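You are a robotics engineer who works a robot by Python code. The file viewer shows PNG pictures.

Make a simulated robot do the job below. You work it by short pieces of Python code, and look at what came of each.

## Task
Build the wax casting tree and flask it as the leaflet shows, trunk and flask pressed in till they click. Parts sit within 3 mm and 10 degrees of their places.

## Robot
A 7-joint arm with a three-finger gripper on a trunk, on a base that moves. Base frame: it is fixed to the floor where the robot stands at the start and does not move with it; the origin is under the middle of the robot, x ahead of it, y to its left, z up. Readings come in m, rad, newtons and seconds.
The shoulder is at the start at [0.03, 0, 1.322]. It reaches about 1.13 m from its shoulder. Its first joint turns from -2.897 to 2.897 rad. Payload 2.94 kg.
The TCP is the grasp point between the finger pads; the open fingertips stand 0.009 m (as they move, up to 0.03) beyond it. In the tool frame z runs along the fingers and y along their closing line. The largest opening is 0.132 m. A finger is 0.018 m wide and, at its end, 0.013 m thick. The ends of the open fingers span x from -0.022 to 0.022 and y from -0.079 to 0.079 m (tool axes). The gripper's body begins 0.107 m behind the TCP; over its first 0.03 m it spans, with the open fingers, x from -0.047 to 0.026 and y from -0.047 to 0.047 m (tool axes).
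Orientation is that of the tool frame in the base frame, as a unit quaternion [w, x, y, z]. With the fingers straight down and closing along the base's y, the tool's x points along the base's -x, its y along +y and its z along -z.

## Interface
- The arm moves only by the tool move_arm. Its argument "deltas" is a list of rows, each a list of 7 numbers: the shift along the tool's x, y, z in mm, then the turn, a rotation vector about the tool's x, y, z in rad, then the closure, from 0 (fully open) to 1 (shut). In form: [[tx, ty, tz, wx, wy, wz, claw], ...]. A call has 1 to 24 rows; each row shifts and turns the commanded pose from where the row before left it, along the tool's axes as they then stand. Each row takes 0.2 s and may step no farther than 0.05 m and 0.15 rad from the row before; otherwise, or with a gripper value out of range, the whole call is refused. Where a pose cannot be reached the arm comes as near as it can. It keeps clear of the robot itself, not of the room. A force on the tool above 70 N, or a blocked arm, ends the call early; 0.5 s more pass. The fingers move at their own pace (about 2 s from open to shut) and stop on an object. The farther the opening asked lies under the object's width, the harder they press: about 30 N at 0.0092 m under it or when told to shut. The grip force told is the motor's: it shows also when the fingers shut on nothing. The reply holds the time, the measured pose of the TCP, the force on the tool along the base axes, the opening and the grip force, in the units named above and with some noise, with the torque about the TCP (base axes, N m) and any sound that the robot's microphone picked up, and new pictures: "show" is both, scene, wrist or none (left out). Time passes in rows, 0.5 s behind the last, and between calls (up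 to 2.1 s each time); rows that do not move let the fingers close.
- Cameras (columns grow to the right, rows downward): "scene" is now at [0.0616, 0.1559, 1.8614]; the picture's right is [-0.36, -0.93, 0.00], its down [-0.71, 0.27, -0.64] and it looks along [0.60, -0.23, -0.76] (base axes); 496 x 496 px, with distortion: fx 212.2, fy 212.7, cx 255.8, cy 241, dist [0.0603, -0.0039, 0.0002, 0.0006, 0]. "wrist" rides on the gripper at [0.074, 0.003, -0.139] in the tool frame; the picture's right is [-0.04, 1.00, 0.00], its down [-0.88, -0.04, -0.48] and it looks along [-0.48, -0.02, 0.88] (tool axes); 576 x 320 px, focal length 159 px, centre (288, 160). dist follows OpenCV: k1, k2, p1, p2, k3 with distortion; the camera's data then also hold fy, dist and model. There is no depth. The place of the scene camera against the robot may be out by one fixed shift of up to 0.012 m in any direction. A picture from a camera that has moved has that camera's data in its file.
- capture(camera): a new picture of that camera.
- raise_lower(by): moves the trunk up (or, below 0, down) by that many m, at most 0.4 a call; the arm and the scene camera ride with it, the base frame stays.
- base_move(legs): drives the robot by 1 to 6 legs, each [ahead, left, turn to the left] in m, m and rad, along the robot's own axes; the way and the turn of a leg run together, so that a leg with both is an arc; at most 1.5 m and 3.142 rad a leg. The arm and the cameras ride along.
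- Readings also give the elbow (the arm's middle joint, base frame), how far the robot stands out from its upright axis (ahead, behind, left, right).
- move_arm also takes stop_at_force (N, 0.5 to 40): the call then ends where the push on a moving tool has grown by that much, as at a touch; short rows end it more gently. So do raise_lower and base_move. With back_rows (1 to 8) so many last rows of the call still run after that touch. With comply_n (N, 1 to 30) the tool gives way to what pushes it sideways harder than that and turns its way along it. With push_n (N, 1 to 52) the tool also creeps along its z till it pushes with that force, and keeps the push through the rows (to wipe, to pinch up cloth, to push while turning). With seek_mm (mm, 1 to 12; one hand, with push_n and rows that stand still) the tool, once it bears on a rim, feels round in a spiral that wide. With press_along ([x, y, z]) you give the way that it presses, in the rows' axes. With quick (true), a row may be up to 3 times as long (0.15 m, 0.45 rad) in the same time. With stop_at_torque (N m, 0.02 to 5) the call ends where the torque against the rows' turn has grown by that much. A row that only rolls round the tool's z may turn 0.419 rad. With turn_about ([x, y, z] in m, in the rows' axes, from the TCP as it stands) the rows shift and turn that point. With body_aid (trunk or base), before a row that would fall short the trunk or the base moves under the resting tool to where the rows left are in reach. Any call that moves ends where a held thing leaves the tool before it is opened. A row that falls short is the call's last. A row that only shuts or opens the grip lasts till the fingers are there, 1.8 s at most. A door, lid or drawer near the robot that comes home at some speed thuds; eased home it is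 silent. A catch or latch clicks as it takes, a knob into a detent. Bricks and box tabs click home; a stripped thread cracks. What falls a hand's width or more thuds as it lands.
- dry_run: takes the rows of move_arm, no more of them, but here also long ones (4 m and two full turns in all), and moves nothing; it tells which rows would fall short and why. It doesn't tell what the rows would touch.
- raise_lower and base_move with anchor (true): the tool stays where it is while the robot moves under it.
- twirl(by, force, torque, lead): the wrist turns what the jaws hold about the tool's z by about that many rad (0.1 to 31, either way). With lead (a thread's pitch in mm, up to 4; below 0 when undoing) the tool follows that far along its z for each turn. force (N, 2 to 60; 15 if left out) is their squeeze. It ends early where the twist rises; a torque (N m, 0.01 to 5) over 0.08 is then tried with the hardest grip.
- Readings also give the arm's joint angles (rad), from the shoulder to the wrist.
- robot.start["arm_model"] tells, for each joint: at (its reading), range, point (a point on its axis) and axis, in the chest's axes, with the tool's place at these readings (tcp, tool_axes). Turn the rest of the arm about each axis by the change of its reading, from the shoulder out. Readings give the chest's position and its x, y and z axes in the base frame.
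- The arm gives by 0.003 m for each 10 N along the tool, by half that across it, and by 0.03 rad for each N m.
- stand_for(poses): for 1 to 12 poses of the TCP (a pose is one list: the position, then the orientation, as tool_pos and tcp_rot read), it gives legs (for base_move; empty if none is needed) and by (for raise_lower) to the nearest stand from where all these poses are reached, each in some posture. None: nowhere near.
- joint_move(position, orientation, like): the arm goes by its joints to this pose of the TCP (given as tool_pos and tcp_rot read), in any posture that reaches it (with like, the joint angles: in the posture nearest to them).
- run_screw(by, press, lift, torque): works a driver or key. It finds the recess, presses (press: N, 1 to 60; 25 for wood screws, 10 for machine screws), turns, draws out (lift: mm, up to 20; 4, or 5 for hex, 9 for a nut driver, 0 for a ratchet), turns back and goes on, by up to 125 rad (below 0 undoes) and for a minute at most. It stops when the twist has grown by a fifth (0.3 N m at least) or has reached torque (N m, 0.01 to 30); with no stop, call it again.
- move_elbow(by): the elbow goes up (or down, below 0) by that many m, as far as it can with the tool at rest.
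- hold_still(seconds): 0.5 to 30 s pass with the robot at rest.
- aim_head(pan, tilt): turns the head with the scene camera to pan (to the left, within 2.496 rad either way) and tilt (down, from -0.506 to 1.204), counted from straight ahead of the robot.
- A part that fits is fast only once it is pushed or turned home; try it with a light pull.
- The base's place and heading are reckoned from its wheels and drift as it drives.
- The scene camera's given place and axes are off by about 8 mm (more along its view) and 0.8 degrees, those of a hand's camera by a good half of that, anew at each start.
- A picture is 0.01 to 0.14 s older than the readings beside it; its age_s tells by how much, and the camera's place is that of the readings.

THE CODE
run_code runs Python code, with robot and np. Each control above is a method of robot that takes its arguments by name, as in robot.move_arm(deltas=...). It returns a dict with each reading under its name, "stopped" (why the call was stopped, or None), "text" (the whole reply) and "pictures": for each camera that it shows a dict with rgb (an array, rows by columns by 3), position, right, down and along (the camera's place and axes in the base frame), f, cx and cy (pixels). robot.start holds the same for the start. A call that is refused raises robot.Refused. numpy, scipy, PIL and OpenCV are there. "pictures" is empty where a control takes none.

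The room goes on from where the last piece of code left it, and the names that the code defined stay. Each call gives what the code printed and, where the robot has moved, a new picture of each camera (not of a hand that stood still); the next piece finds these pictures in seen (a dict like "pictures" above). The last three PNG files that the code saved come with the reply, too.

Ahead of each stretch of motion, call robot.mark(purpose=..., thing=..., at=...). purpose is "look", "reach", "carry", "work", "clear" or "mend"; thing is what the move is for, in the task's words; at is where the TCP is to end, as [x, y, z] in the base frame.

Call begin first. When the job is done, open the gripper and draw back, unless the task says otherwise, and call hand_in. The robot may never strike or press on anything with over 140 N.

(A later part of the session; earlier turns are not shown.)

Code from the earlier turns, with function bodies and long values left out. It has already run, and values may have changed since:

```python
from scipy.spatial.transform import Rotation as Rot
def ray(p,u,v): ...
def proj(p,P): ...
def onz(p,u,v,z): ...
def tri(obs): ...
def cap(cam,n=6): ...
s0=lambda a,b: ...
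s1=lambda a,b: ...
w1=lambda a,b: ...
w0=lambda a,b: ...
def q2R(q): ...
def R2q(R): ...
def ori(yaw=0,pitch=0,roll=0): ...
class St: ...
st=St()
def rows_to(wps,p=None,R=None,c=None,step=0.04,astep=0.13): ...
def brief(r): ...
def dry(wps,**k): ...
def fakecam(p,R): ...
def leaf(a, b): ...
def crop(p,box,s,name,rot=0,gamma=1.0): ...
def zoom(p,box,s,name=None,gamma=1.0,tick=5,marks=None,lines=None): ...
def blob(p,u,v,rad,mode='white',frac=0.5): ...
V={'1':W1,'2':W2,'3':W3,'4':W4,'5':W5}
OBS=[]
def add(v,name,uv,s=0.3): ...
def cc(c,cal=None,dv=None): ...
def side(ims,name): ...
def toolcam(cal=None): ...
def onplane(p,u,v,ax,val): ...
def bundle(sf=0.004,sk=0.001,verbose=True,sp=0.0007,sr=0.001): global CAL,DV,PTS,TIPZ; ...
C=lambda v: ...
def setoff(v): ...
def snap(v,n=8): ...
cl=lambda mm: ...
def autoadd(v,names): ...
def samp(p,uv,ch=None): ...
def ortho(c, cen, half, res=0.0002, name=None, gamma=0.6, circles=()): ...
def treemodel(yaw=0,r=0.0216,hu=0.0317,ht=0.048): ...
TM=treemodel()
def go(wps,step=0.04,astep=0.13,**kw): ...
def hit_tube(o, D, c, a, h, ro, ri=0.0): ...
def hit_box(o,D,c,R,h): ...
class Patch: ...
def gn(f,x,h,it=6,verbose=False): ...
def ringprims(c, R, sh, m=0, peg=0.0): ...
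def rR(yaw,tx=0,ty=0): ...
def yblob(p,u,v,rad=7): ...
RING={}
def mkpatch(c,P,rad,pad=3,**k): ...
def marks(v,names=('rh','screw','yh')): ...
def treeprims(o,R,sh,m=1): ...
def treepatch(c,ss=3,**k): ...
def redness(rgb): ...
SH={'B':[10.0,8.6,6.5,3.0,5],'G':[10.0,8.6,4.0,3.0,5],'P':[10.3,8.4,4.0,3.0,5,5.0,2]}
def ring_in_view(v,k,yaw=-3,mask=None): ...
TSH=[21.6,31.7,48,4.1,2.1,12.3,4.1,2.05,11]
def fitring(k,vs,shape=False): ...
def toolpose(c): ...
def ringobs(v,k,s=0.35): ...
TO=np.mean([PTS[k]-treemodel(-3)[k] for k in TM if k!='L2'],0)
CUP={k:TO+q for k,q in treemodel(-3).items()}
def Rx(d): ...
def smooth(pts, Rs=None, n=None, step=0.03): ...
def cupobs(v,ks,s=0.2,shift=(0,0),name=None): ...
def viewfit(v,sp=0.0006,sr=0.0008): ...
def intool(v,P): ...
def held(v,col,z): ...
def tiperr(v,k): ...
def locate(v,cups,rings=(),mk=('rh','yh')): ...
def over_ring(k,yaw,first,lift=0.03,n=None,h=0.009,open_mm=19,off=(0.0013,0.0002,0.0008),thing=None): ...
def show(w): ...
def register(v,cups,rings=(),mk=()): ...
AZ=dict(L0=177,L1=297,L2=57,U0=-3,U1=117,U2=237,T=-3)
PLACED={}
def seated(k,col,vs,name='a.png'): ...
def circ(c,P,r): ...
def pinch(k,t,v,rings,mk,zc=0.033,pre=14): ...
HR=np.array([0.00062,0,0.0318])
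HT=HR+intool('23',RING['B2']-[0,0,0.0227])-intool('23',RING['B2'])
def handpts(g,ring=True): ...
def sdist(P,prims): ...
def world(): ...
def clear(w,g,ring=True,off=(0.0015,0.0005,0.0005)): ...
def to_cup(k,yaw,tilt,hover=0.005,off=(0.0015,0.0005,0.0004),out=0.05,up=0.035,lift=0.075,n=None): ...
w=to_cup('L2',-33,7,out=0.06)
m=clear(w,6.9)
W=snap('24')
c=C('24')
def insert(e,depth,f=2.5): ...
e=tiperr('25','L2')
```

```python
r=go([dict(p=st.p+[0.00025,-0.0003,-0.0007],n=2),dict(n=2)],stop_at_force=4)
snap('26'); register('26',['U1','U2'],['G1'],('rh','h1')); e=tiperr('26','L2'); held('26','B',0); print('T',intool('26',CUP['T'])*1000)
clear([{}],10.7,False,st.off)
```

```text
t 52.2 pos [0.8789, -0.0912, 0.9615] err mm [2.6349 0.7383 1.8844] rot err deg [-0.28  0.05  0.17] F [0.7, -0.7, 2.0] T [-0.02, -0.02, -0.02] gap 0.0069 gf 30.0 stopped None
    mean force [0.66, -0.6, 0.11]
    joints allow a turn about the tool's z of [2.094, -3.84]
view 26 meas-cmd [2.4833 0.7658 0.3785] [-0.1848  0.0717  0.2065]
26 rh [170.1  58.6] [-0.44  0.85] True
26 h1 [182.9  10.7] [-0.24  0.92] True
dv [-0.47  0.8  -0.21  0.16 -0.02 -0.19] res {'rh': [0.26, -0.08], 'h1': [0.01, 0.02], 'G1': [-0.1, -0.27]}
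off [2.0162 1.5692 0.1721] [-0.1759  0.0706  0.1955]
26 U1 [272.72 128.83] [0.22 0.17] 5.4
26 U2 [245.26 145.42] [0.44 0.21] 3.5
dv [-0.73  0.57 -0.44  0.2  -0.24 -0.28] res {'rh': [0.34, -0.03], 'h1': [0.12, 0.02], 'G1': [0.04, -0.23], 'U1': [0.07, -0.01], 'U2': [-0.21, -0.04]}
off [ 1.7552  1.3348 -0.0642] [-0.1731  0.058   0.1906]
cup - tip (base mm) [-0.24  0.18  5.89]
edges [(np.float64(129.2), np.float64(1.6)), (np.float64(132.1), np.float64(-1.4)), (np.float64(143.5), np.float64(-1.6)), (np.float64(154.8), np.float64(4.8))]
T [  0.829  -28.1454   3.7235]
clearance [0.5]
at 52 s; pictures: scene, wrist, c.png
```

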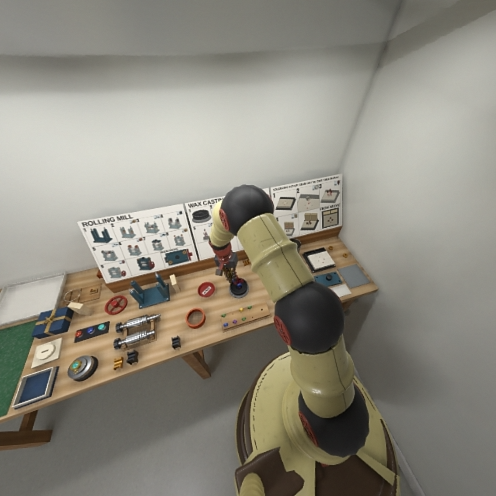

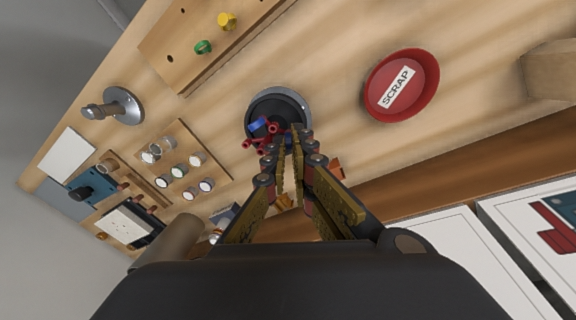

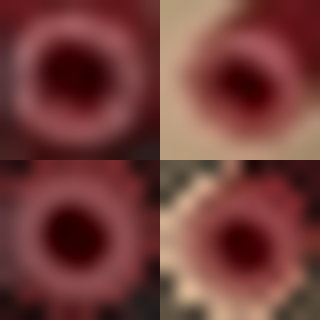

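```python
robot.mark(purpose='clear',thing='blue ring',at=(st.p+[0,0,0.035]).round(4).tolist())
r=go([dict(c=cl(10.2))])
W=snap('27'); zoom(W,(240,100,330,170),12,'a.png',gamma=0.7); held('27','B',0)
w=over_ring('B3',-92.9,[0,0,0.035],lift=0.03,n=12); show(w); clear(w,19,False); clear(w[:1],10.7,False); dry(w)
```

```text
t 53.2 pos [0.8789, -0.0914, 0.961] err mm [2.6349 0.5383 1.3844] rot err deg [-0.21  0.28  0.27] F [-0.3, -0.4, 0.1] T [0.01, -0.01, -0.01] gap 0.0106 gf 0.0 stopped None
    mean force [0.25, -0.5, 0.08]
    joints allow a turn about the tool's z of [2.094, -3.84]
view 27 meas-cmd [ 2.4907  0.6108 -0.1331] [-0.173   0.2221  0.2516]
edges [(np.float64(129.7), np.float64(1.7)), (np.float64(142.8), np.float64(-1.7)), (np.float64(147.7), np.float64(1.2)), (np.float64(149.4), np.float64(-1.9)), (np.float64(151.4), np.float64(1.3)), (np.float64(155.0), np.float64(5.7))]
[[876, -92, 995], [871, -89, 1003], [857, -82, 1009], [839, -73, 1012], [817, -62, 1013], [793, -49, 1011], [769, -37, 1006], [746, -25, 996], [725, -14, 983], [710, -7, 966], [701, -2, 947], [698, 0, 931], [697, 0, 920]]
clearance [ 10.1  18.1  25.6  36.3  46.6  58.2  75.2  95.2 114.3 128.  133.8 136.4 137.2 137.2]
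clearance [9.8]
16 every row is in reach
at 53 s; pictures: scene, wrist, a.png
```

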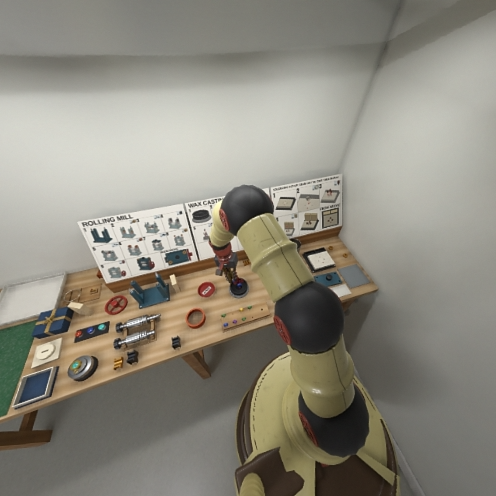

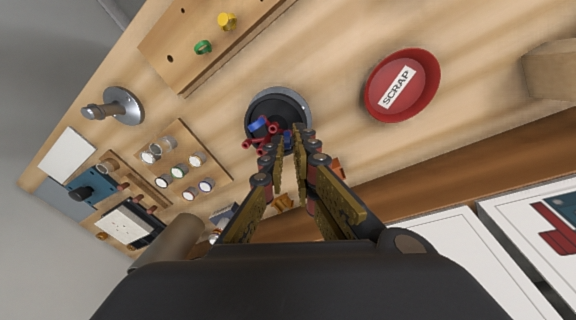

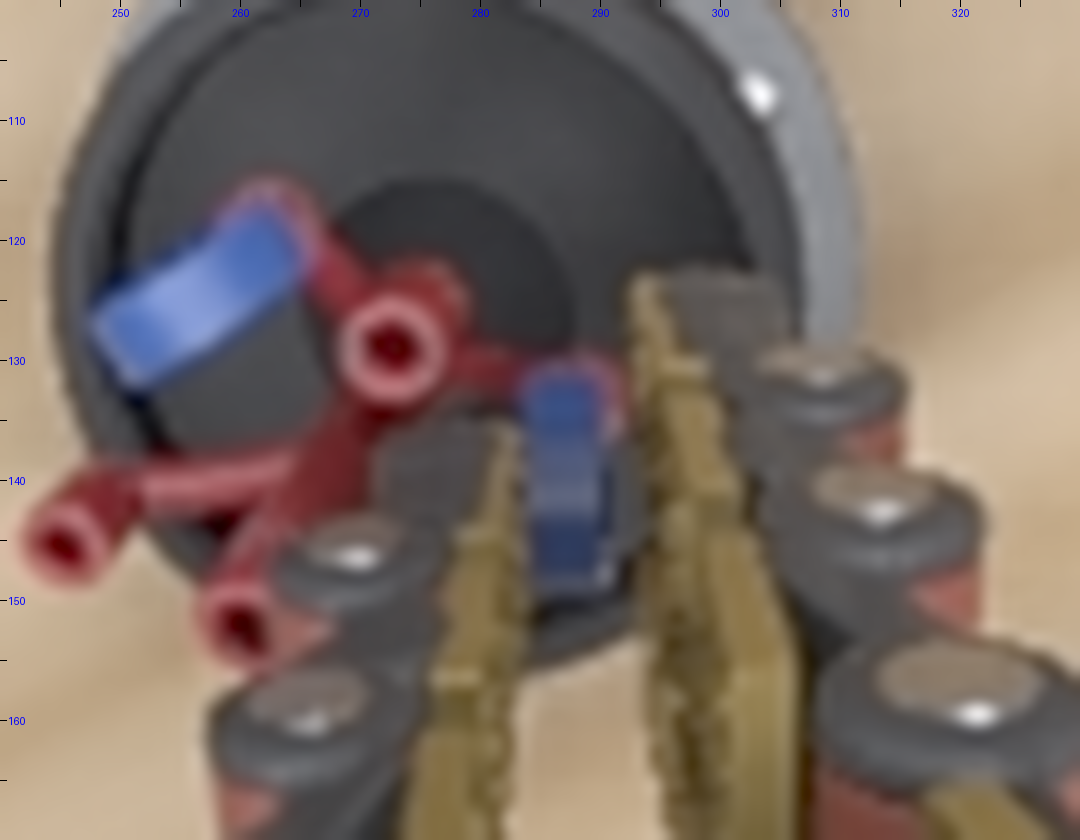

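```python
def over_ring(k,yaw,first,lift=0.03,n=None,h=0.009,open_mm=19,off=(0.0013,-0.0001,0.0006)):
    a=st.p+np.array(first); Ra=st.R.copy()
    y0=np.degrees(np.arctan2(-Ra[1,0],-Ra[0,0])); tilt=Rot.from_matrix(ori(y0).T@Ra).as_rotvec()
    Rs=lambda e:ori(y0+(yaw-y0)*e)@Rot.from_rotvec(tilt*(1-e)).as_matrix()
    tg=RING[k]+[0,0,0.033+h]-np.array(off)
    n=n or max(10,int(np.ceil(np.radians(abs(yaw-y0))*1.34/0.146)))
    w=[dict(p=a,n=3)]+smooth([a,a+[0,0,lift],tg+[0,0,0.11],tg+[0,0,0.006]],Rs,n=n)+[dict(p=tg+[0,0,0.0015]),dict(p=tg)]
    w[2]['c']=cl(open_mm)
    return w
w=over_ring('B3',-92.9,[0,0,0.035],lift=0.03,n=11)
r=go(w[:1]); snap('28')
robot.mark(purpose='reach',thing='blue ring',at=(RING['B3']+[0,0,0.033]).round(4).tolist())
r=go(w[1:]); W=snap('29')
register('28',['U1','U2','T'],['G1'],('rh','h1'))
register('29',['U1','U0','T'],['G1','G2','B3','G3','P'],('rh','h1'))
seated('L2','B',['28','29'])
zoom(W,(255,110,525,270),5,'b.png',gamma=0.8,marks=[proj(C('29'),CUP[k]) for k in CUP])
t,yw=ring_in_view('29','B3')
```

```text
t 54.1 pos [0.8778, -0.0901, 0.9953] err mm [1.5349 1.8383 0.6844] rot err deg [-0.27  0.06  0.31] F [-0.2, -0.1, -0.6] T [0.0, -0.01, 0.02] gap 0.0106 gf 0.0 stopped None
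    joints allow a turn about the tool's z of [2.094, -3.84]
view 28 meas-cmd [1.4579 1.9496 0.55  ] [-0.1912  0.0058  0.2881]
t 56.9 pos [0.6985, -0.0005, 0.9214] err mm [ 1.4632 -0.8568  0.7   ] rot err deg [-0.08  0.08  0.39] F [-0.2, -0.2, 0.8] T [-0.04, -0.02, -0.01] gap 0.0192 gf 0.1 stopped None
    joints allow a turn about the tool's z of [0.873, -4.887]
view 29 meas-cmd [ 1.8601 -0.6868 -0.0302] [0.0315 0.1339 0.3742]
28 rh [187.5  60.9] [-0.6   0.31] True
28 h1 [200.4  20. ] [-0.56  0.11] True
dv [ 0.04  0.58 -0.34  0.15 -0.13 -0.13] res {'rh': [0.17, -0.08], 'h1': [0.08, 0.13], 'G1': [-0.0, -0.24]}
off [1.4978 2.5335 0.2116] [-0.1824 -0.0014  0.2808]
28 U1 [278.19 120.43] [ 0.17 -0.15] 3.6
28 U2 [254.16 135.08] [0. 0.] 3.4
28 T [267.9  139.88] [ 0.26 -0.06] 3.4
dv [ 0.01  0.39 -0.37  0.26 -0.17 -0.27] res {'rh': [0.23, -0.13], 'h1': [0.15, 0.05], 'G1': [0.07, -0.31], 'U1': [-0.04, 0.09], 'U2': [0.11, -0.04], 'T': [-0.13, 0.01]}
off [1.4726 2.3428 0.1829] [-0.1765 -0.0041  0.2724]
29 rh [303.4 229.6] [0.54 0.22] True
29 h1 [290.8 208. ] [0.68 0.29] True
dv [-1.02  0.71  0.28 -0.08  0.02  0.17] res {'rh': [0.0, -0.13], 'h1': [-0.05, -0.14], 'G1': [1.07, 1.82], 'G2': [-0.17, -0.05], 'B3': [-0.34, 0.42], 'G3': [0.01, -1.11], 'P': [-0.4, -0.21]}
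off [0.842  0.0266 0.2513] [0.027  0.1352 0.3839]
29 U1 [435.94 229.63] [-0.46 -0.36] 4.2
29 U0 [458.15 239.78] [ 0.02 -0.5 ] 3.9
29 T [451.6  254.14] [-0.5  -0.75] 4.7
dv [-1.06  0.78  0.78 -0.01 -0.29 -0.22] res {'rh': [0.03, -0.34], 'h1': [-0.01, -0.33], 'G1': [1.06, 1.59], 'G2': [-0.13, -0.24], 'B3': [-0.32, 0.32], 'G3': [-0.06, -1.22], 'P': [-0.37, -0.36], 'U1': [0.13, -0.07], 'U0': [-0.39, 0.05], 'T': [0.13, 0.23]}
off [0.8022 0.0927 0.7522] [0.031  0.117  0.3615]
L2 offset mm / yaw deg [-0.59  0.95  1.35 -0.5 ] rms 7.5 [0.18 0.18 0.18 0.35]
B3 fit [698.6679   0.44    -3.7959] 4.425441322111358 tool mm [ 0.0085  0.9157 42.1504]
at 57 s; pictures: scene, wrist, a.png, b.png, c.png
```

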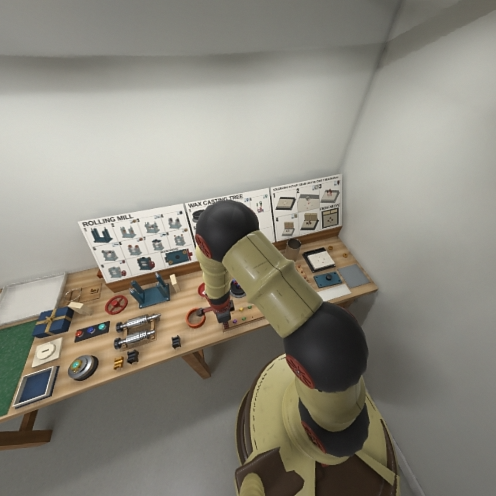

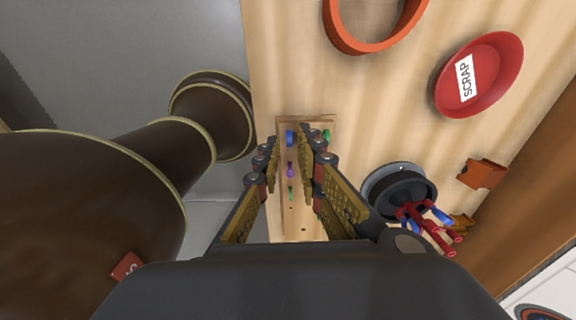

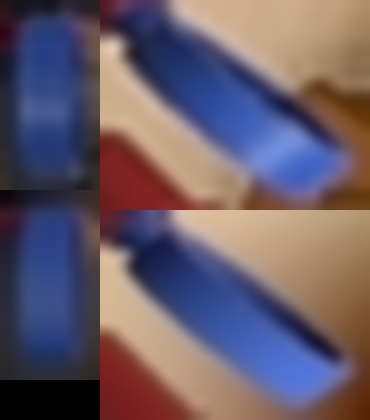

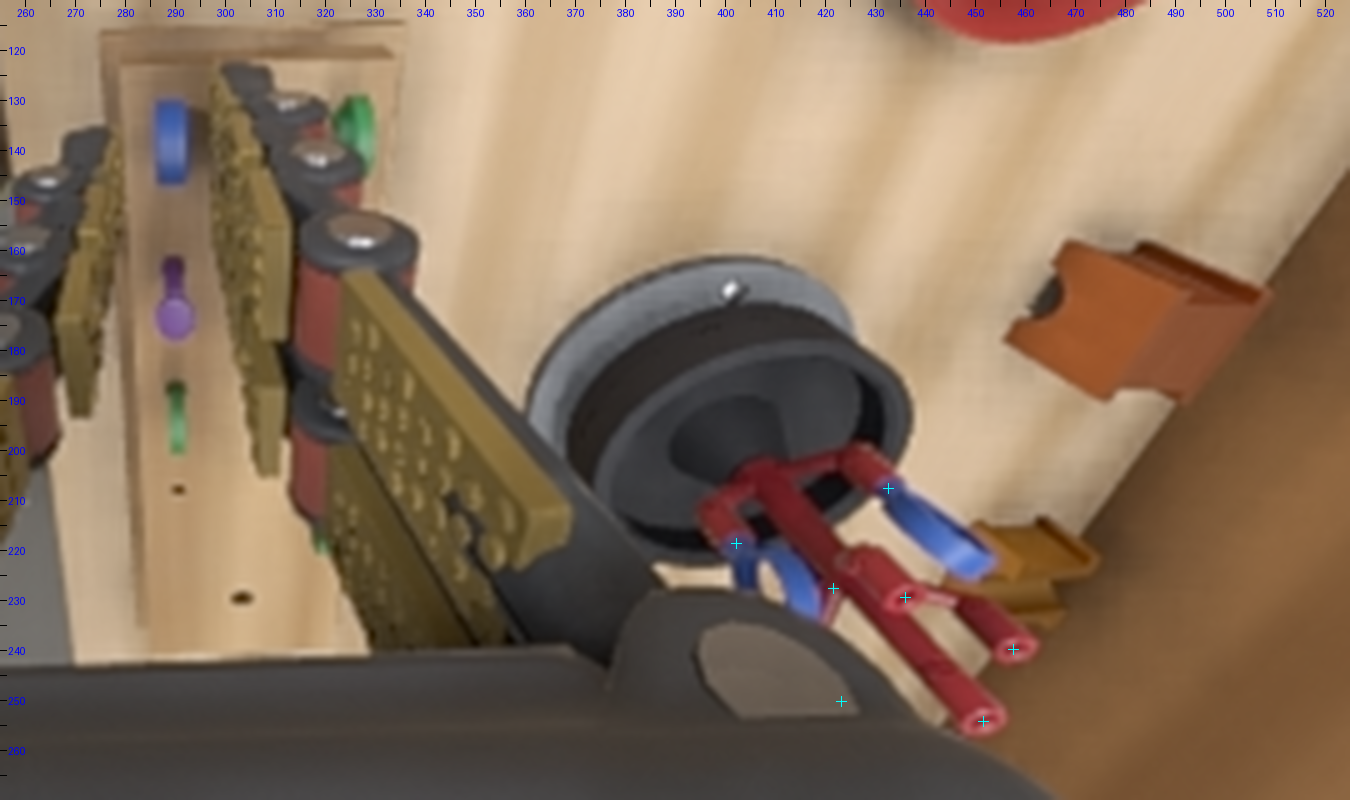

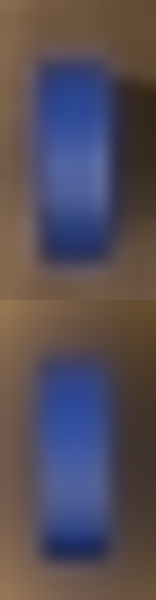

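```python
OBS[:]=[o for o in OBS if (o[0],o[1]) not in [('29','G1'),('29','G3'),('24','yh')] and o[1]!='screw']
keep=OBS[:]; OBS[:]=[o for o in keep if o[0] not in('7','9','17','18','23a','25','26')]
bundle(verbose=False,sp=0.0006,sr=0.0008)
for k in RING: print(k,PTS[k])
print(PTS['rh'],PTS['h1'],PTS['hole']); print({k:PTS[k]-treemodel(-3)[k] for k in TM})
zr=np.mean([PTS[k][2] for k in RING])
for k in RING: RING[k]=np.r_[PTS[k][:2],zr]
TO=np.mean([PTS[k]-treemodel(-3)[k] for k in TM if k!='L2'],0); CUP={k:TO+q for k,q in treemodel(-3).items()}
t,yw=ring_in_view('29','B3')
assert np.abs(t-[0,0.0009,0.0422]).max()<0.001
pinch('B3',t,'30',['G2','P','B3'],('h1',))
```

```text
cal [-0.0059 -0.0022  0.0006 -0.0075  0.0019 -0.0061  0.0005  0.0003] 
sd  [0.0003 0.0002 0.0009 0.001  0.0012 0.0013 0.0025 0.0008] cost 44.51921587735244 197 tipz [0.0086 0.0193 0.0278 0.0288]
B1 [ 0.6917 -0.1263  0.8798]
G1 [ 0.7358 -0.1287  0.88  ]
G2 [ 0.6941 -0.0843  0.8803]
B2 [ 0.7402 -0.0445  0.8798]
P [ 0.6963 -0.0422  0.8802]
B3 [ 0.6986 -0.0001  0.8798]
G3 [ 0.7426 -0.0029  0.8807]
[ 0.7109 -0.1815  0.8664] [ 0.6919 -0.1263  0.8667] [ 0.862  -0.1141  0.8867]
{'T': array([ 0.862 , -0.1143,  0.9114]), 'U0': array([ 0.8618, -0.1141,  0.9119]), 'U1': array([ 0.8618, -0.1143,  0.9117]), 'U2': array([ 0.8621, -0.1144,  0.9116]), 'L0': array([ 0.8619, -0.1146,  0.9116]), 'L1': array([ 0.862 , -0.1143,  0.9113]), 'L2': array([ 0.8619, -0.1134,  0.9096])}
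B3 fit [698.9512   0.1418  -3.5558] 4.422780671377401 tool mm [ 0.5012  0.8982 41.2273]
t 57.9 pos [0.7003, 0.0006, 0.9124] err mm [ 2.3408 -0.2119 -0.0727] rot err deg [-0.16  0.17  0.39] F [0.5, -0.1, -0.2] T [0.03, 0.01, 0.02] gap 0.0143 gf 0.1 stopped None
    joints allow a turn about the tool's z of [0.873, -4.887]
view 30a meas-cmd [ 2.6477  0.1407 -0.336 ] [-0.1382  0.1767  0.3836]
30a h1 [289.6 212.6] [ 0.22 -0.15] True
dv [-0.57 -0.23  0.17 -0.03  0.03  0.01] res {'h1': [0.12, -0.06], 'G2': [-0.05, 0.23], 'P': [-0.1, -0.11], 'B3': [-0.15, 0.09]}
off [ 2.0814 -0.0874 -0.1621] [-0.1398  0.1782  0.3843]
B3 fit [698.7526   0.1289  -3.6716] 4.565805897872657 tool mm [-0.5682 -1.1643 32.2211]
t 58.8 pos [0.6991, 0.0013, 0.9147] err mm [2.3323 0.9967 1.4485] rot err deg [-0.24  0.25  0.39] F [-0.8, 0.3, -0.4] T [0.01, -0.02, 0.0] gap 0.0071 gf 24.8 stopped None
    mean force [0.19, -0.07, 0.08]
    joints allow a turn about the tool's z of [0.873, -4.887]
view 30 meas-cmd [2.0249 0.5624 1.0571] [-0.1521  0.2596  0.3728]
30 h1 [290.7 211.6] [0.13 0.07] True
dv [-0.3  -0.02  0.04  0.    0.02 -0.03] res {'h1': [0.05, -0.11], 'G2': [-0.13, 0.19], 'P': [-0.05, -0.05]}
off [1.7234 0.5387 1.0952] [-0.1519  0.2605  0.3713]
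ring in tool [-0.8761  0.324  34.2536]
edges [(np.float64(133.2), np.float64(-2.1)), (np.float64(150.3), np.float64(3.1))]
at 59 s; pictures: scene, wrist, c.png, a.png
```

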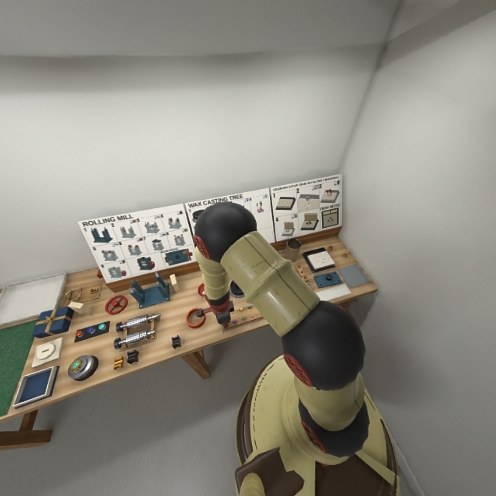

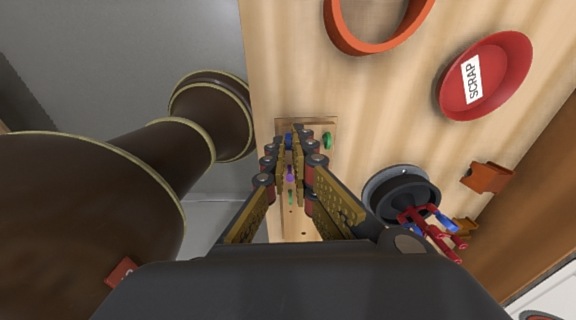

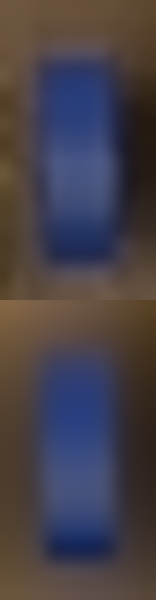

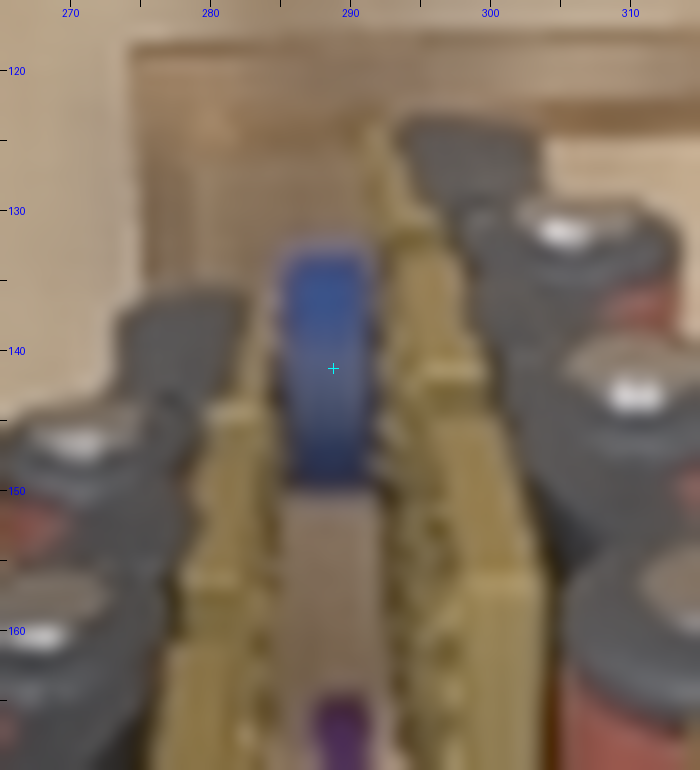

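```python
from scipy.optimize import brentq
def sethold(v,k,z,vmid,R=0.01):
    global HR,HT
    th=np.linspace(0,6.283,400)
    def f(X):
        uv=proj(toolcam(),np.stack([X+R*np.cos(th),0*th,z+R*np.sin(th)],1)); return (uv[:,1].min()+uv[:,1].max())/2-vmid
    HR=np.array([brentq(f,-0.012,0.012),0,z]); HT=HR+intool(v,RING[k]-[0,0,0.0227])-intool(v,RING[k]); HT[1]=0; print('held',HR*1000,HT*1000)
sethold('30','B3',0.0338,141.55)
w=to_cup('L1',-153,6.3,out=0.08,up=0.085,lift=0.13,n=14); show(w); m=clear(w,6.9); dry(w)
assert m>2
robot.mark(purpose='carry',thing='blue ring',at=(w[-1]['p']-[0,0,0.01]).round(4).tolist())
```

```text
held [-0.9942  0.     33.8   ] [-0.9292  0.     56.4997]
[[697, 0, 926], [697, 0, 938], [700, -3, 954], [708, -11, 974], [721, -23, 992], [738, -40, 1008], [759, -60, 1020], [781, -80, 1028], [804, -101, 1032], [827, -122, 1033], [849, -140, 1029], [868, -153, 1019], [879, -156, 1001], [878, -149, 985], [875, -142, 976], [874, -139, 972]]
clearance [142.6 142.4 140.5 135.4 123.7 109.3  92.2  73.4  54.7  37.8  26.4  27.1  25.9  14.6   7.3   4.1]
18 every row is in reach
at 59 s; pictures: scene, wrist
```

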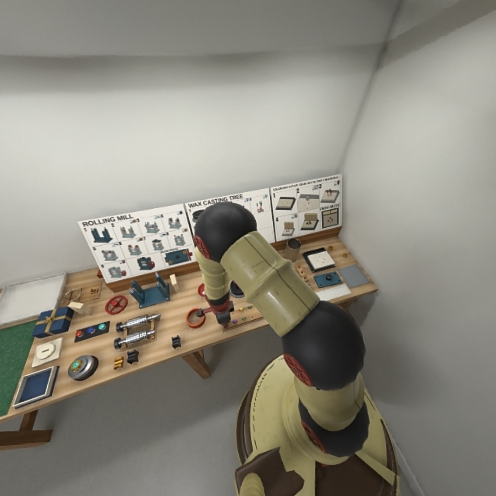

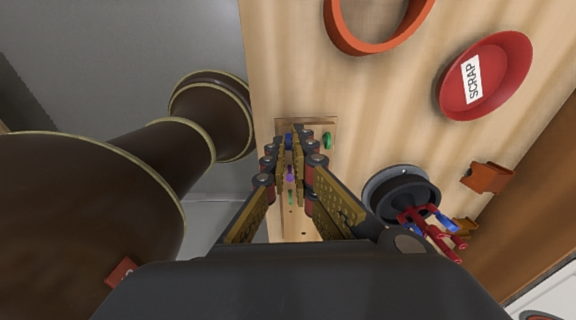

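```python
r=go(w); W=snap('31'); print(r['joint angles'])
cupobs('31',['U0','U1'],name='c.png'); viewfit('31'); cupobs('31',['U0','U1'],name='c.png'); viewfit('31')
e=tiperr('31','L1'); held('31','B',0)
c=C('31'); zoom(W,(240,100,330,170),12,'a.png',marks=[proj(c,CUP[k]) for k in CUP],lines=[circ(c,CUP['L1'],0.0041)],gamma=0.7)
```

```text
t 62.7 pos [0.8755, -0.1386, 0.9741] err mm [1.6203 0.5866 1.7739] rot err deg [-0.1   0.21  0.36] F [-0.4, 0.2, -0.3] T [0.03, 0.0, 0.0] gap 0.0067 gf 30.0 stopped None
    joints allow a turn about the tool's z of [0.524, -5.411]
view 31 meas-cmd [ 2.1471 -0.2937  1.6776] [-0.0919  0.1583  0.3074]
[0.024, 0.548, 0.534, 1.534, 0.175, 0.583, 2.491]
31 U0 [274.75 127.24] [-0.04  0.68] 5.0
31 U1 [248.88 142.79] [0.18 0.59] 2.7
dv [ 0.6   0.32 -0.08  0.02 -0.02 -0.06] res {'U0': [0.08, -0.05], 'U1': [-0.1, -0.03]}
off [2.7442 0.0292 1.5978] [-0.0908  0.1572  0.304 ]
31 U0 [274.78 127.27] [-0.05  0.08] 5.1
31 U1 [248.88 142.8 ] [0.09 0.03] 2.6
dv [ 0.6   0.34 -0.09  0.02 -0.02 -0.05] res {'U0': [0.07, -0.06], 'U1': [-0.08, -0.01]}
off [2.7521 0.0502 1.5861] [-0.0907  0.1572  0.3045]
cup - tip (base mm) [-1.07  0.56 -6.19]
edges [(np.float64(152.0), np.float64(6.5))]
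at 63 s; pictures: scene, wrist, c.png, a.png
```

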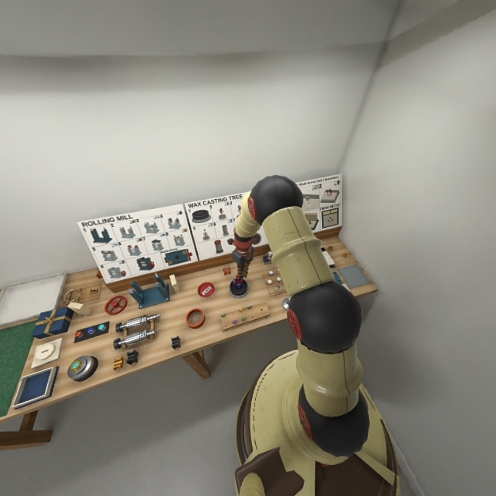

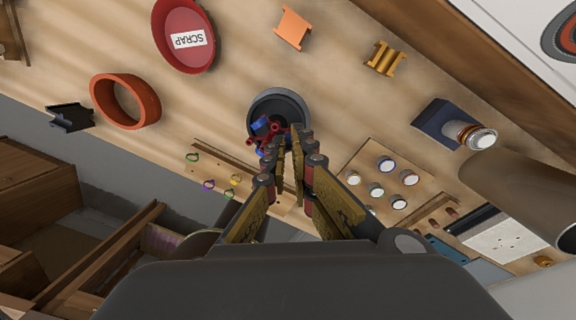

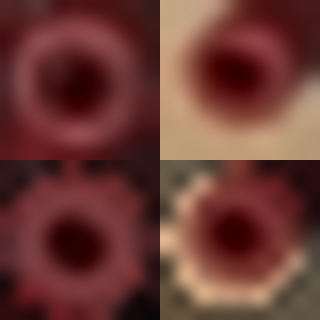

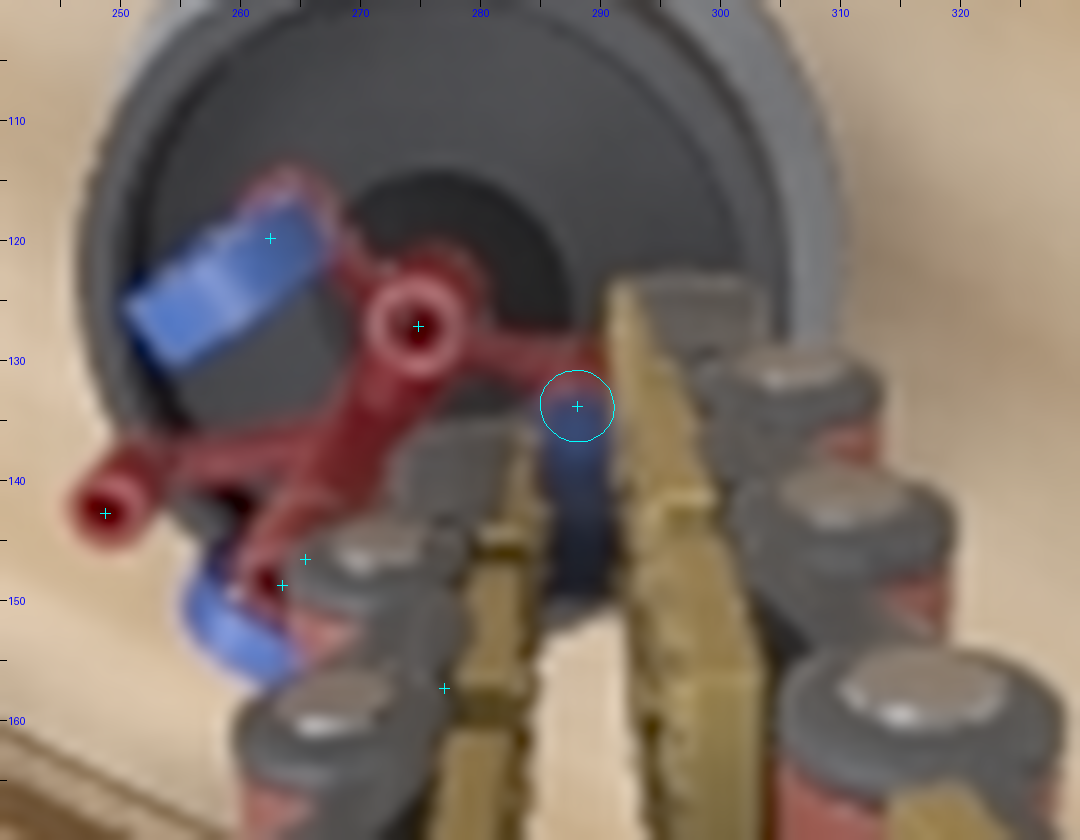

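```python
def look(v,k,cups,discs=()):
    W=snap(v)
    if discs: autoadd(v,discs); viewfit(v)
    cupobs(v,cups); viewfit(v); e=tiperr(v,k); c=C(v)
    zoom(W,(240,100,330,170),12,'a.png',marks=[proj(c,CUP[q]) for q in CUP],lines=[circ(c,CUP[k],0.0041)],gamma=0.7); return e
r=go([dict(p=st.p+[-0.0006,0.0003,-0.0045],n=3)],stop_at_force=2.5)
e=look('32','L1',['U0','U1'],['db','dy','dr','dg'])
```

```text
t 63.6 pos [0.8741, -0.139, 0.9699] err mm [ 0.8203 -0.1134  2.0739] rot err deg [-0.09  0.21  0.47] F [0.2, 0.6, 0.9] T [0.04, -0.01, 0.01] gap 0.0067 gf 29.7 stopped None
    joints allow a turn about the tool's z of [0.524, -5.411]
view 32 meas-cmd [ 1.7277 -0.1368  1.6909] [-0.0413  0.216   0.4503]
db [389.1 167.4] [-0.28  0.06] True
dy [355.1 181.6] [-0.38  0.51] True
dr [413.5 181.5] [-0.39  0.04] True
dg [378.9 194.4] [-0.35  0.01] True
dv [ 0.41 -0.23  0.01 -0.09 -0.08  0.08] res {'db': [-0.05, 0.07], 'dy': [0.1, -0.39], 'dr': [0.05, 0.08], 'dg': [0.06, 0.09]}
off [ 2.1381 -0.364   1.7056] [-0.0463  0.2112  0.4549]
32 U0 [274.98 127.68] [0.44 0.35] 4.1
32 U1 [248.54 144.05] [0.7  0.85] 2.7
dv [ 0.81  0.43  0.45 -0.4  -0.04 -0.24] res {'db': [-0.02, 0.23], 'dy': [0.22, -0.26], 'dr': [0.02, 0.19], 'dg': [0.12, 0.17], 'U0': [0.04, 0.13], 'U1': [-0.16, -0.45]}
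off [2.5395 0.2978 2.1402] [-0.0641  0.2138  0.4366]
cup - tip (base mm) [-0.19 -0.01 -2.25]
at 64 s; pictures: scene, wrist, a.png
```

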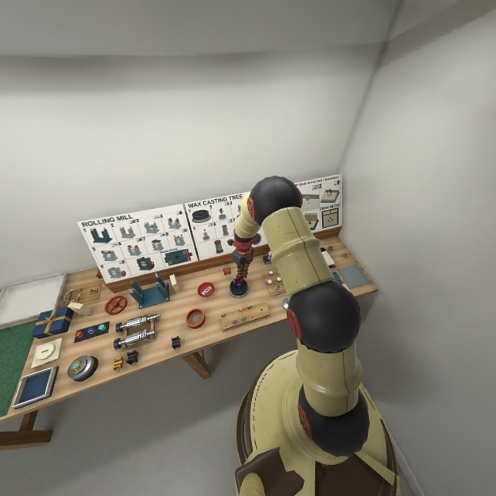

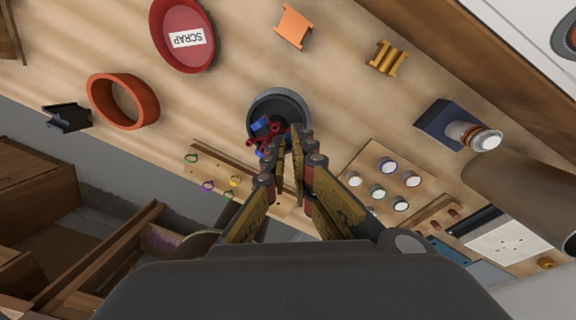

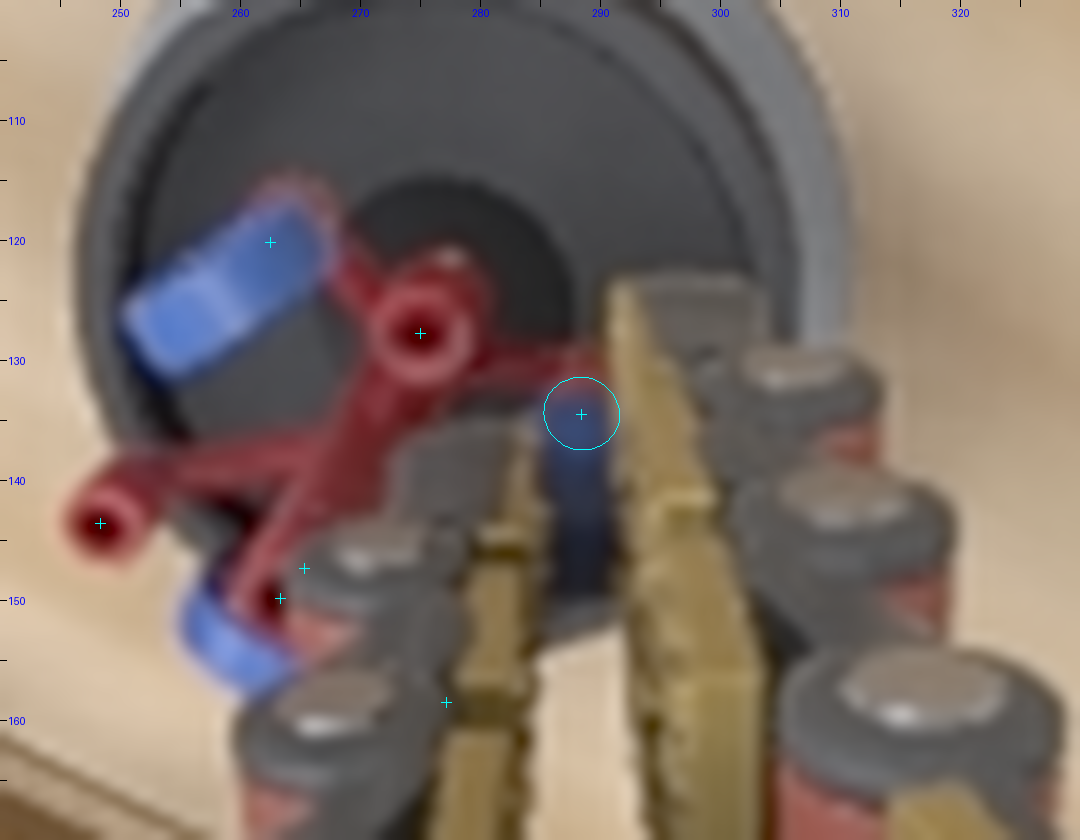

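```python
r=insert(e+[-0.0001,0.0001,0],0.0056,3)
e=look('33','L1',['U0','U1'],['db','dy','dr','dg']); print('T',intool('33',CUP['T'])*1000)
clear([{}],10.7,False,st.off)
side([zoom(V[v],(278,125,298,157),16,gamma=0.6) for v in('30','31','33')],'b.png')
```

```text
t 66.0 pos [0.8735, -0.1385, 0.9615] err mm [0.5117 0.293  1.5225] rot err deg [0.04 0.12 0.47] F [0.0, 0.6, -0.2] T [0.08, 0.0, 0.01] gap 0.0067 gf 30.2 stopped None
    mean force [0.11, 0.94, -0.33]
    joints allow a turn about the tool's z of [0.524, -5.411]
view 33 meas-cmd [1.096  0.1051 0.7771] [0.0646 0.0955 0.4107]
db [392.  170.1] [-0.72 -0.03] True
dy [356.9 184.5] [-0.56  0.42] True
dr [417.1 184.6] [-0.74 -0.02] True
dg [381.2 197.7] [-0.81 -0.  ] True
dv [ 0.63 -0.54  0.2  -0.19 -0.11  0.15] res {'db': [0.05, 0.12], 'dy': [-0.01, -0.36], 'dr': [0.04, 0.08], 'dg': [0.22, 0.04]}
off [ 1.7276 -0.4338  0.9807] [0.0538 0.0895 0.4195]
33 U0 [273.76 129.78] [0.41 0.48] 3.6
33 U1 [246.51 146.47] [0.95 0.71] 2.7
dv [ 1.1   0.18  0.77 -0.42 -0.01 -0.23] res {'db': [0.05, 0.29], 'dy': [0.1, -0.23], 'dr': [-0.04, 0.18], 'dg': [0.26, 0.11], 'U0': [0.15, 0.07], 'U1': [-0.3, -0.27]}
off [2.1985 0.2895 1.5428] [0.0403 0.0947 0.3975]
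cup - tip (base mm) [ 0.32 -0.2   6.2 ]
T [ -0.647  -27.1667   5.0028]
clearance [-0.]
at 66 s; pictures: scene, wrist, a.png, b.png
```

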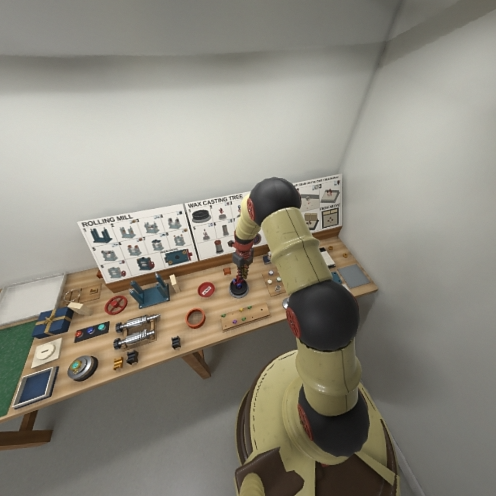

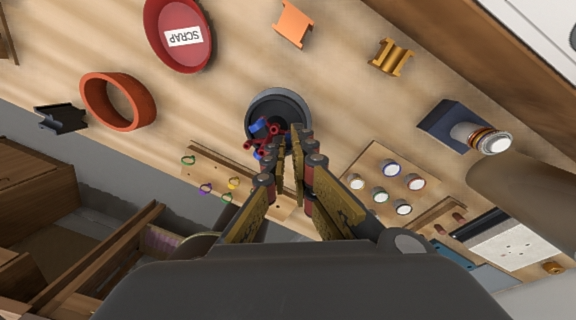

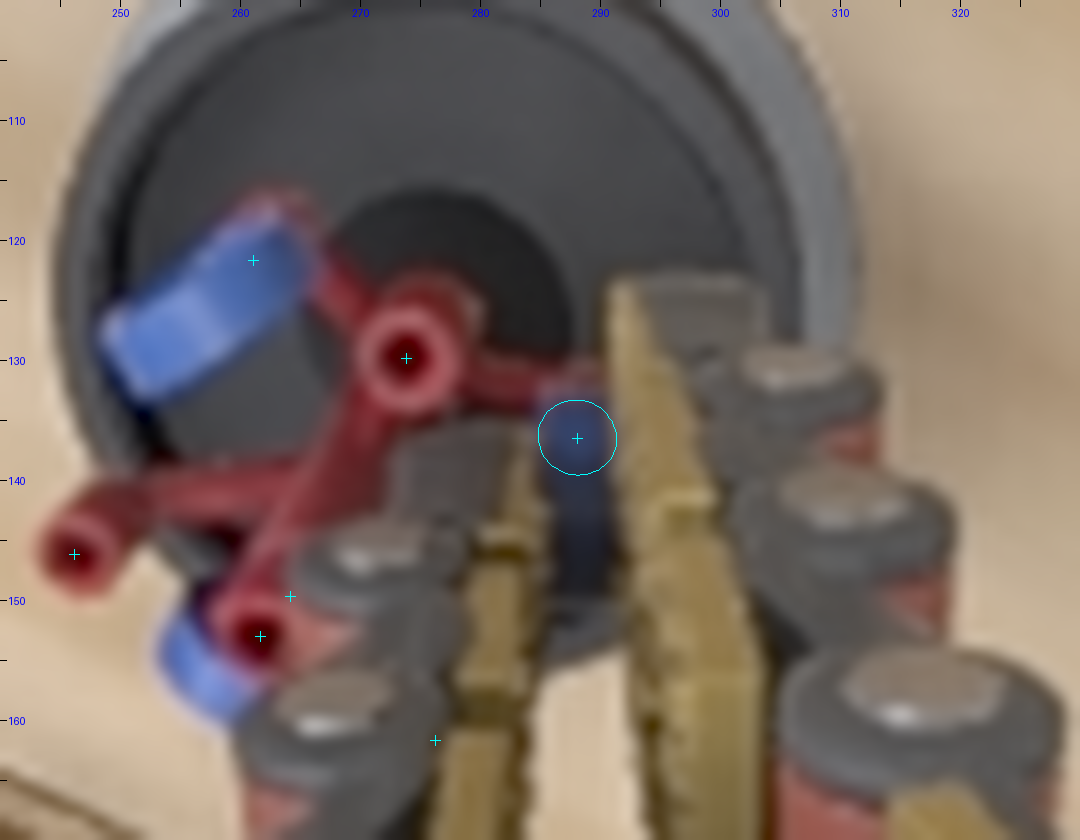

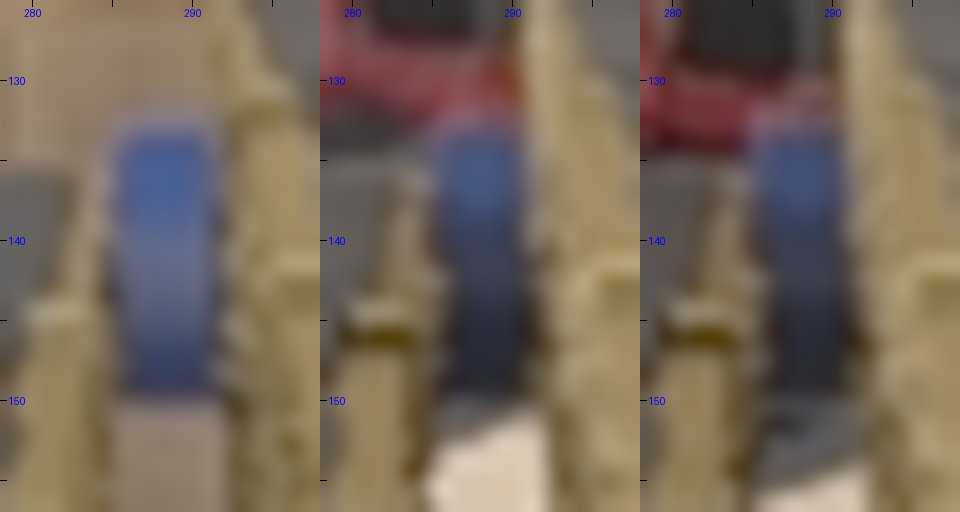

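```python
robot.mark(purpose='clear',thing='blue ring',at=(st.p+[0,0,0.045]).round(4).tolist())
r=go([dict(c=cl(9.9))])
W=snap('34'); zoom(W,(240,100,330,170),12,'a.png',gamma=0.7)
w=over_ring('G1',-93.2,[0,0,0.042],lift=0.035,n=10,open_mm=17); show(w); clear(w,17,False); dry(w)
```

```text
t 67.0 pos [0.8743, -0.1396, 0.9608] err mm [ 1.3117 -0.807   0.8225] rot err deg [0.02 0.23 0.47] F [-1.3, 0.5, -0.4] T [-0.02, 0.03, 0.02] gap 0.0091 gf 0.1 stopped None
    mean force [0.25, 0.34, 0.35]
    joints allow a turn about the tool's z of [0.524, -5.411]
view 34 meas-cmd [ 1.596  -0.207   0.7424] [0.0001 0.2282 0.366 ]
[[873, -139, 1002], [869, -138, 1012], [854, -137, 1019], [833, -136, 1021], [808, -134, 1018], [783, -132, 1009], [762, -131, 994], [746, -129, 975], [738, -129, 955], [735, -129, 938], [734, -129, 927], [734, -129, 923], [734, -129, 921]]
clearance [16.9 25.9 32.9 34.3 37.4 49.2 53.9 62.9 68.  70.7 72.3 72.3 72.2]
15 every row is in reach
at 67 s; pictures: scene, wrist, a.png
```

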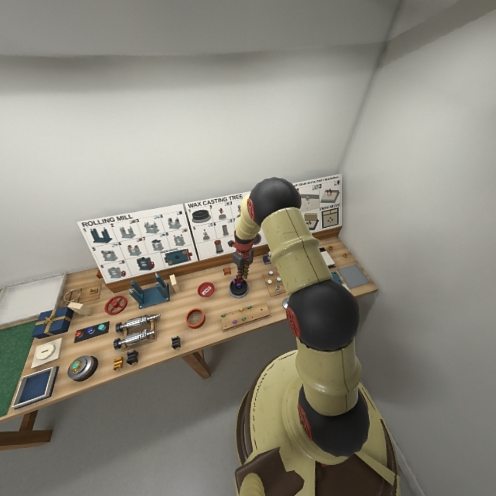

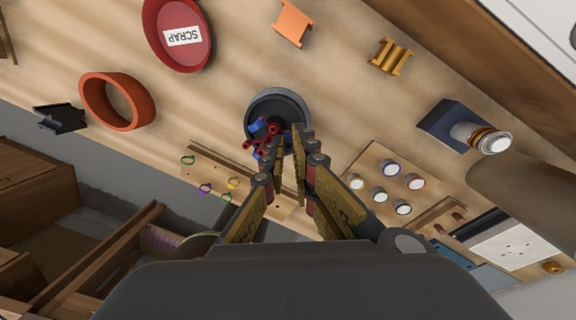

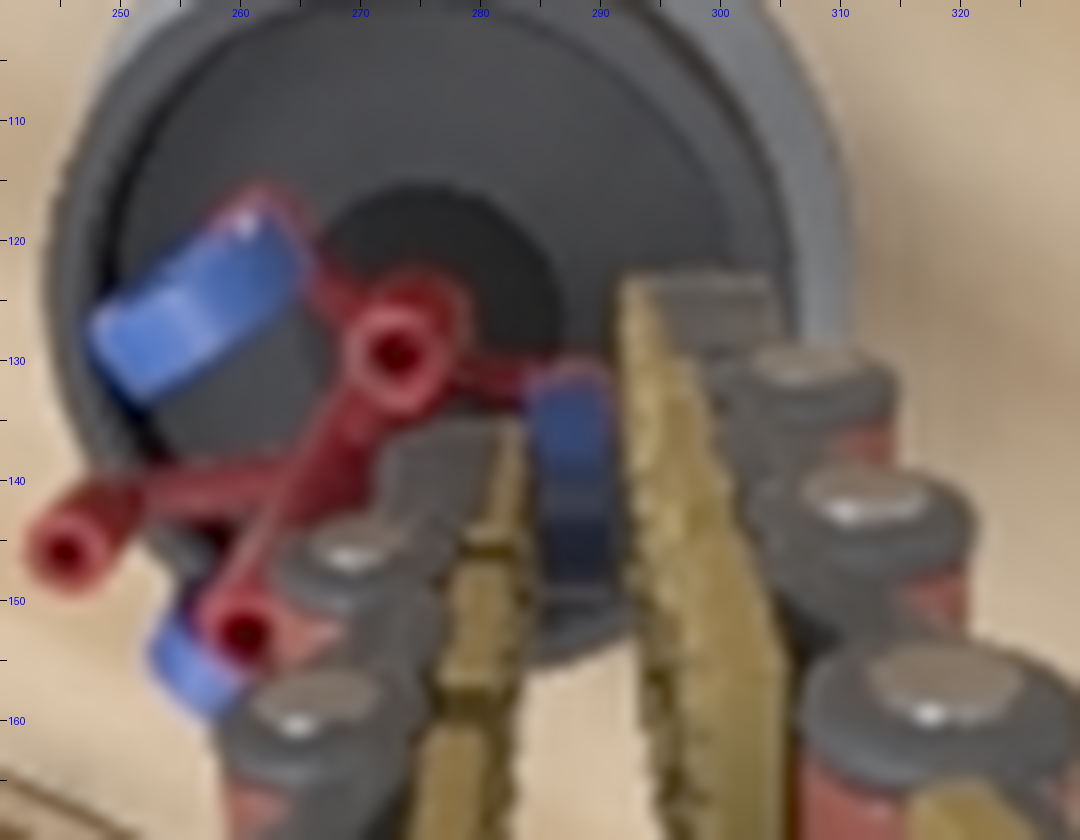

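```python
r=go(w[:1]); W=snap('35'); autoadd('35',['db','dr','dg']); viewfit('35'); cupobs('35',['U0','U1','T']); viewfit('35')
P0=CUP['L1']+[0,0,0.0146]
def topfit(k,col,v,h=0.0146,name='b.png'):
    c=C(v); P0=CUP[k]+[0,0,h]; th=np.linspace(0,6.28,24); R_=rR(AZ[k]); hw=SH[col][2]/2000
    uv=proj(c,np.concatenate([P0+np.stack([0*th+s,0.01*np.cos(th),0.01*np.sin(th)],1)@R_.T for s in(-hw,hw)]))
    p=Patch(c,c['rgb'],(*(uv.min(0)-[1.5,2]),*(uv.max(0)+[1.2,2])),ss=5)
    others=sum([ringprims(*q,m=2+'BGP'.index(cl_)) for kk,(cl_,q) in PLACED.items() if kk!=k],[])
    pr=lambda x:ringprims(P0+np.r_[x[:2],0]/1000,rR(AZ[k]+x[2]),SH[col])+treeprims(TO,rR(-3),TSH)+others
    x,rms,sd=gn(lambda x:p.res(pr(x)),[0,0,0],[.25,.25,1.5],it=8); print(k,'top view: offset mm, yaw',x.round(2),round(rms,1))
    PLACED[k]=(col,(P0+np.r_[x[:2],0]/1000,rR(AZ[k]+x[2]),SH[col])); p.show(pr(x),14).save(name); return x
topfit('L1','B','35')
zoom(W,(240,95,330,165),12,'a.png',gamma=0.7)
```

```text
t 68.0 pos [0.8745, -0.1386, 1.0043] err mm [1.5117 0.193  2.3225] rot err deg [-0.1   0.21  0.36] F [-0.5, -0.1, -0.7] T [-0.01, 0.0, 0.0] gap 0.0091 gf 0.0 stopped None
    joints allow a turn about the tool's z of [0.349, -5.411]
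view 35 meas-cmd [ 1.6538 -0.0524  1.807 ] [-0.0996  0.2189  0.3431]
db [380.2 157.5] [-0.83  0.39] True
dr [402.5 170.5] [-0.74  0.44] True
dg [371.7 182.9] [-0.89  0.38] True
dv [ 1.1  -0.49  0.05 -0.12 -0.19  0.3 ] res {'db': [0.12, -0.02], 'dr': [0.01, -0.1], 'dg': [0.25, -0.08]}
off [ 2.7532 -0.5457  1.8608] [-0.1063  0.2083  0.3604]
35 U0 [279.55 119.37] [ 0.43 -0.01] 3.4
35 U1 [256.43 133.85] [0.48 0.36] 2.1
35 T [269.43 138.08] [0.08 0.09] 3.3
dv [ 1.19 -0.11  0.33 -0.18 -0.21  0.28] res {'db': [0.19, 0.03], 'dr': [0.05, -0.06], 'dg': [0.33, -0.07], 'U0': [-0.15, 0.15], 'U1': [-0.18, -0.24], 'T': [0.22, 0.02]}
off [ 2.8405 -0.1604  2.1418] [-0.1101  0.2072  0.3593]
L1 top view: offset mm, yaw [0.95 0.47 0.56] 5.1
at 68 s; pictures: scene, wrist, b.png, a.png
```

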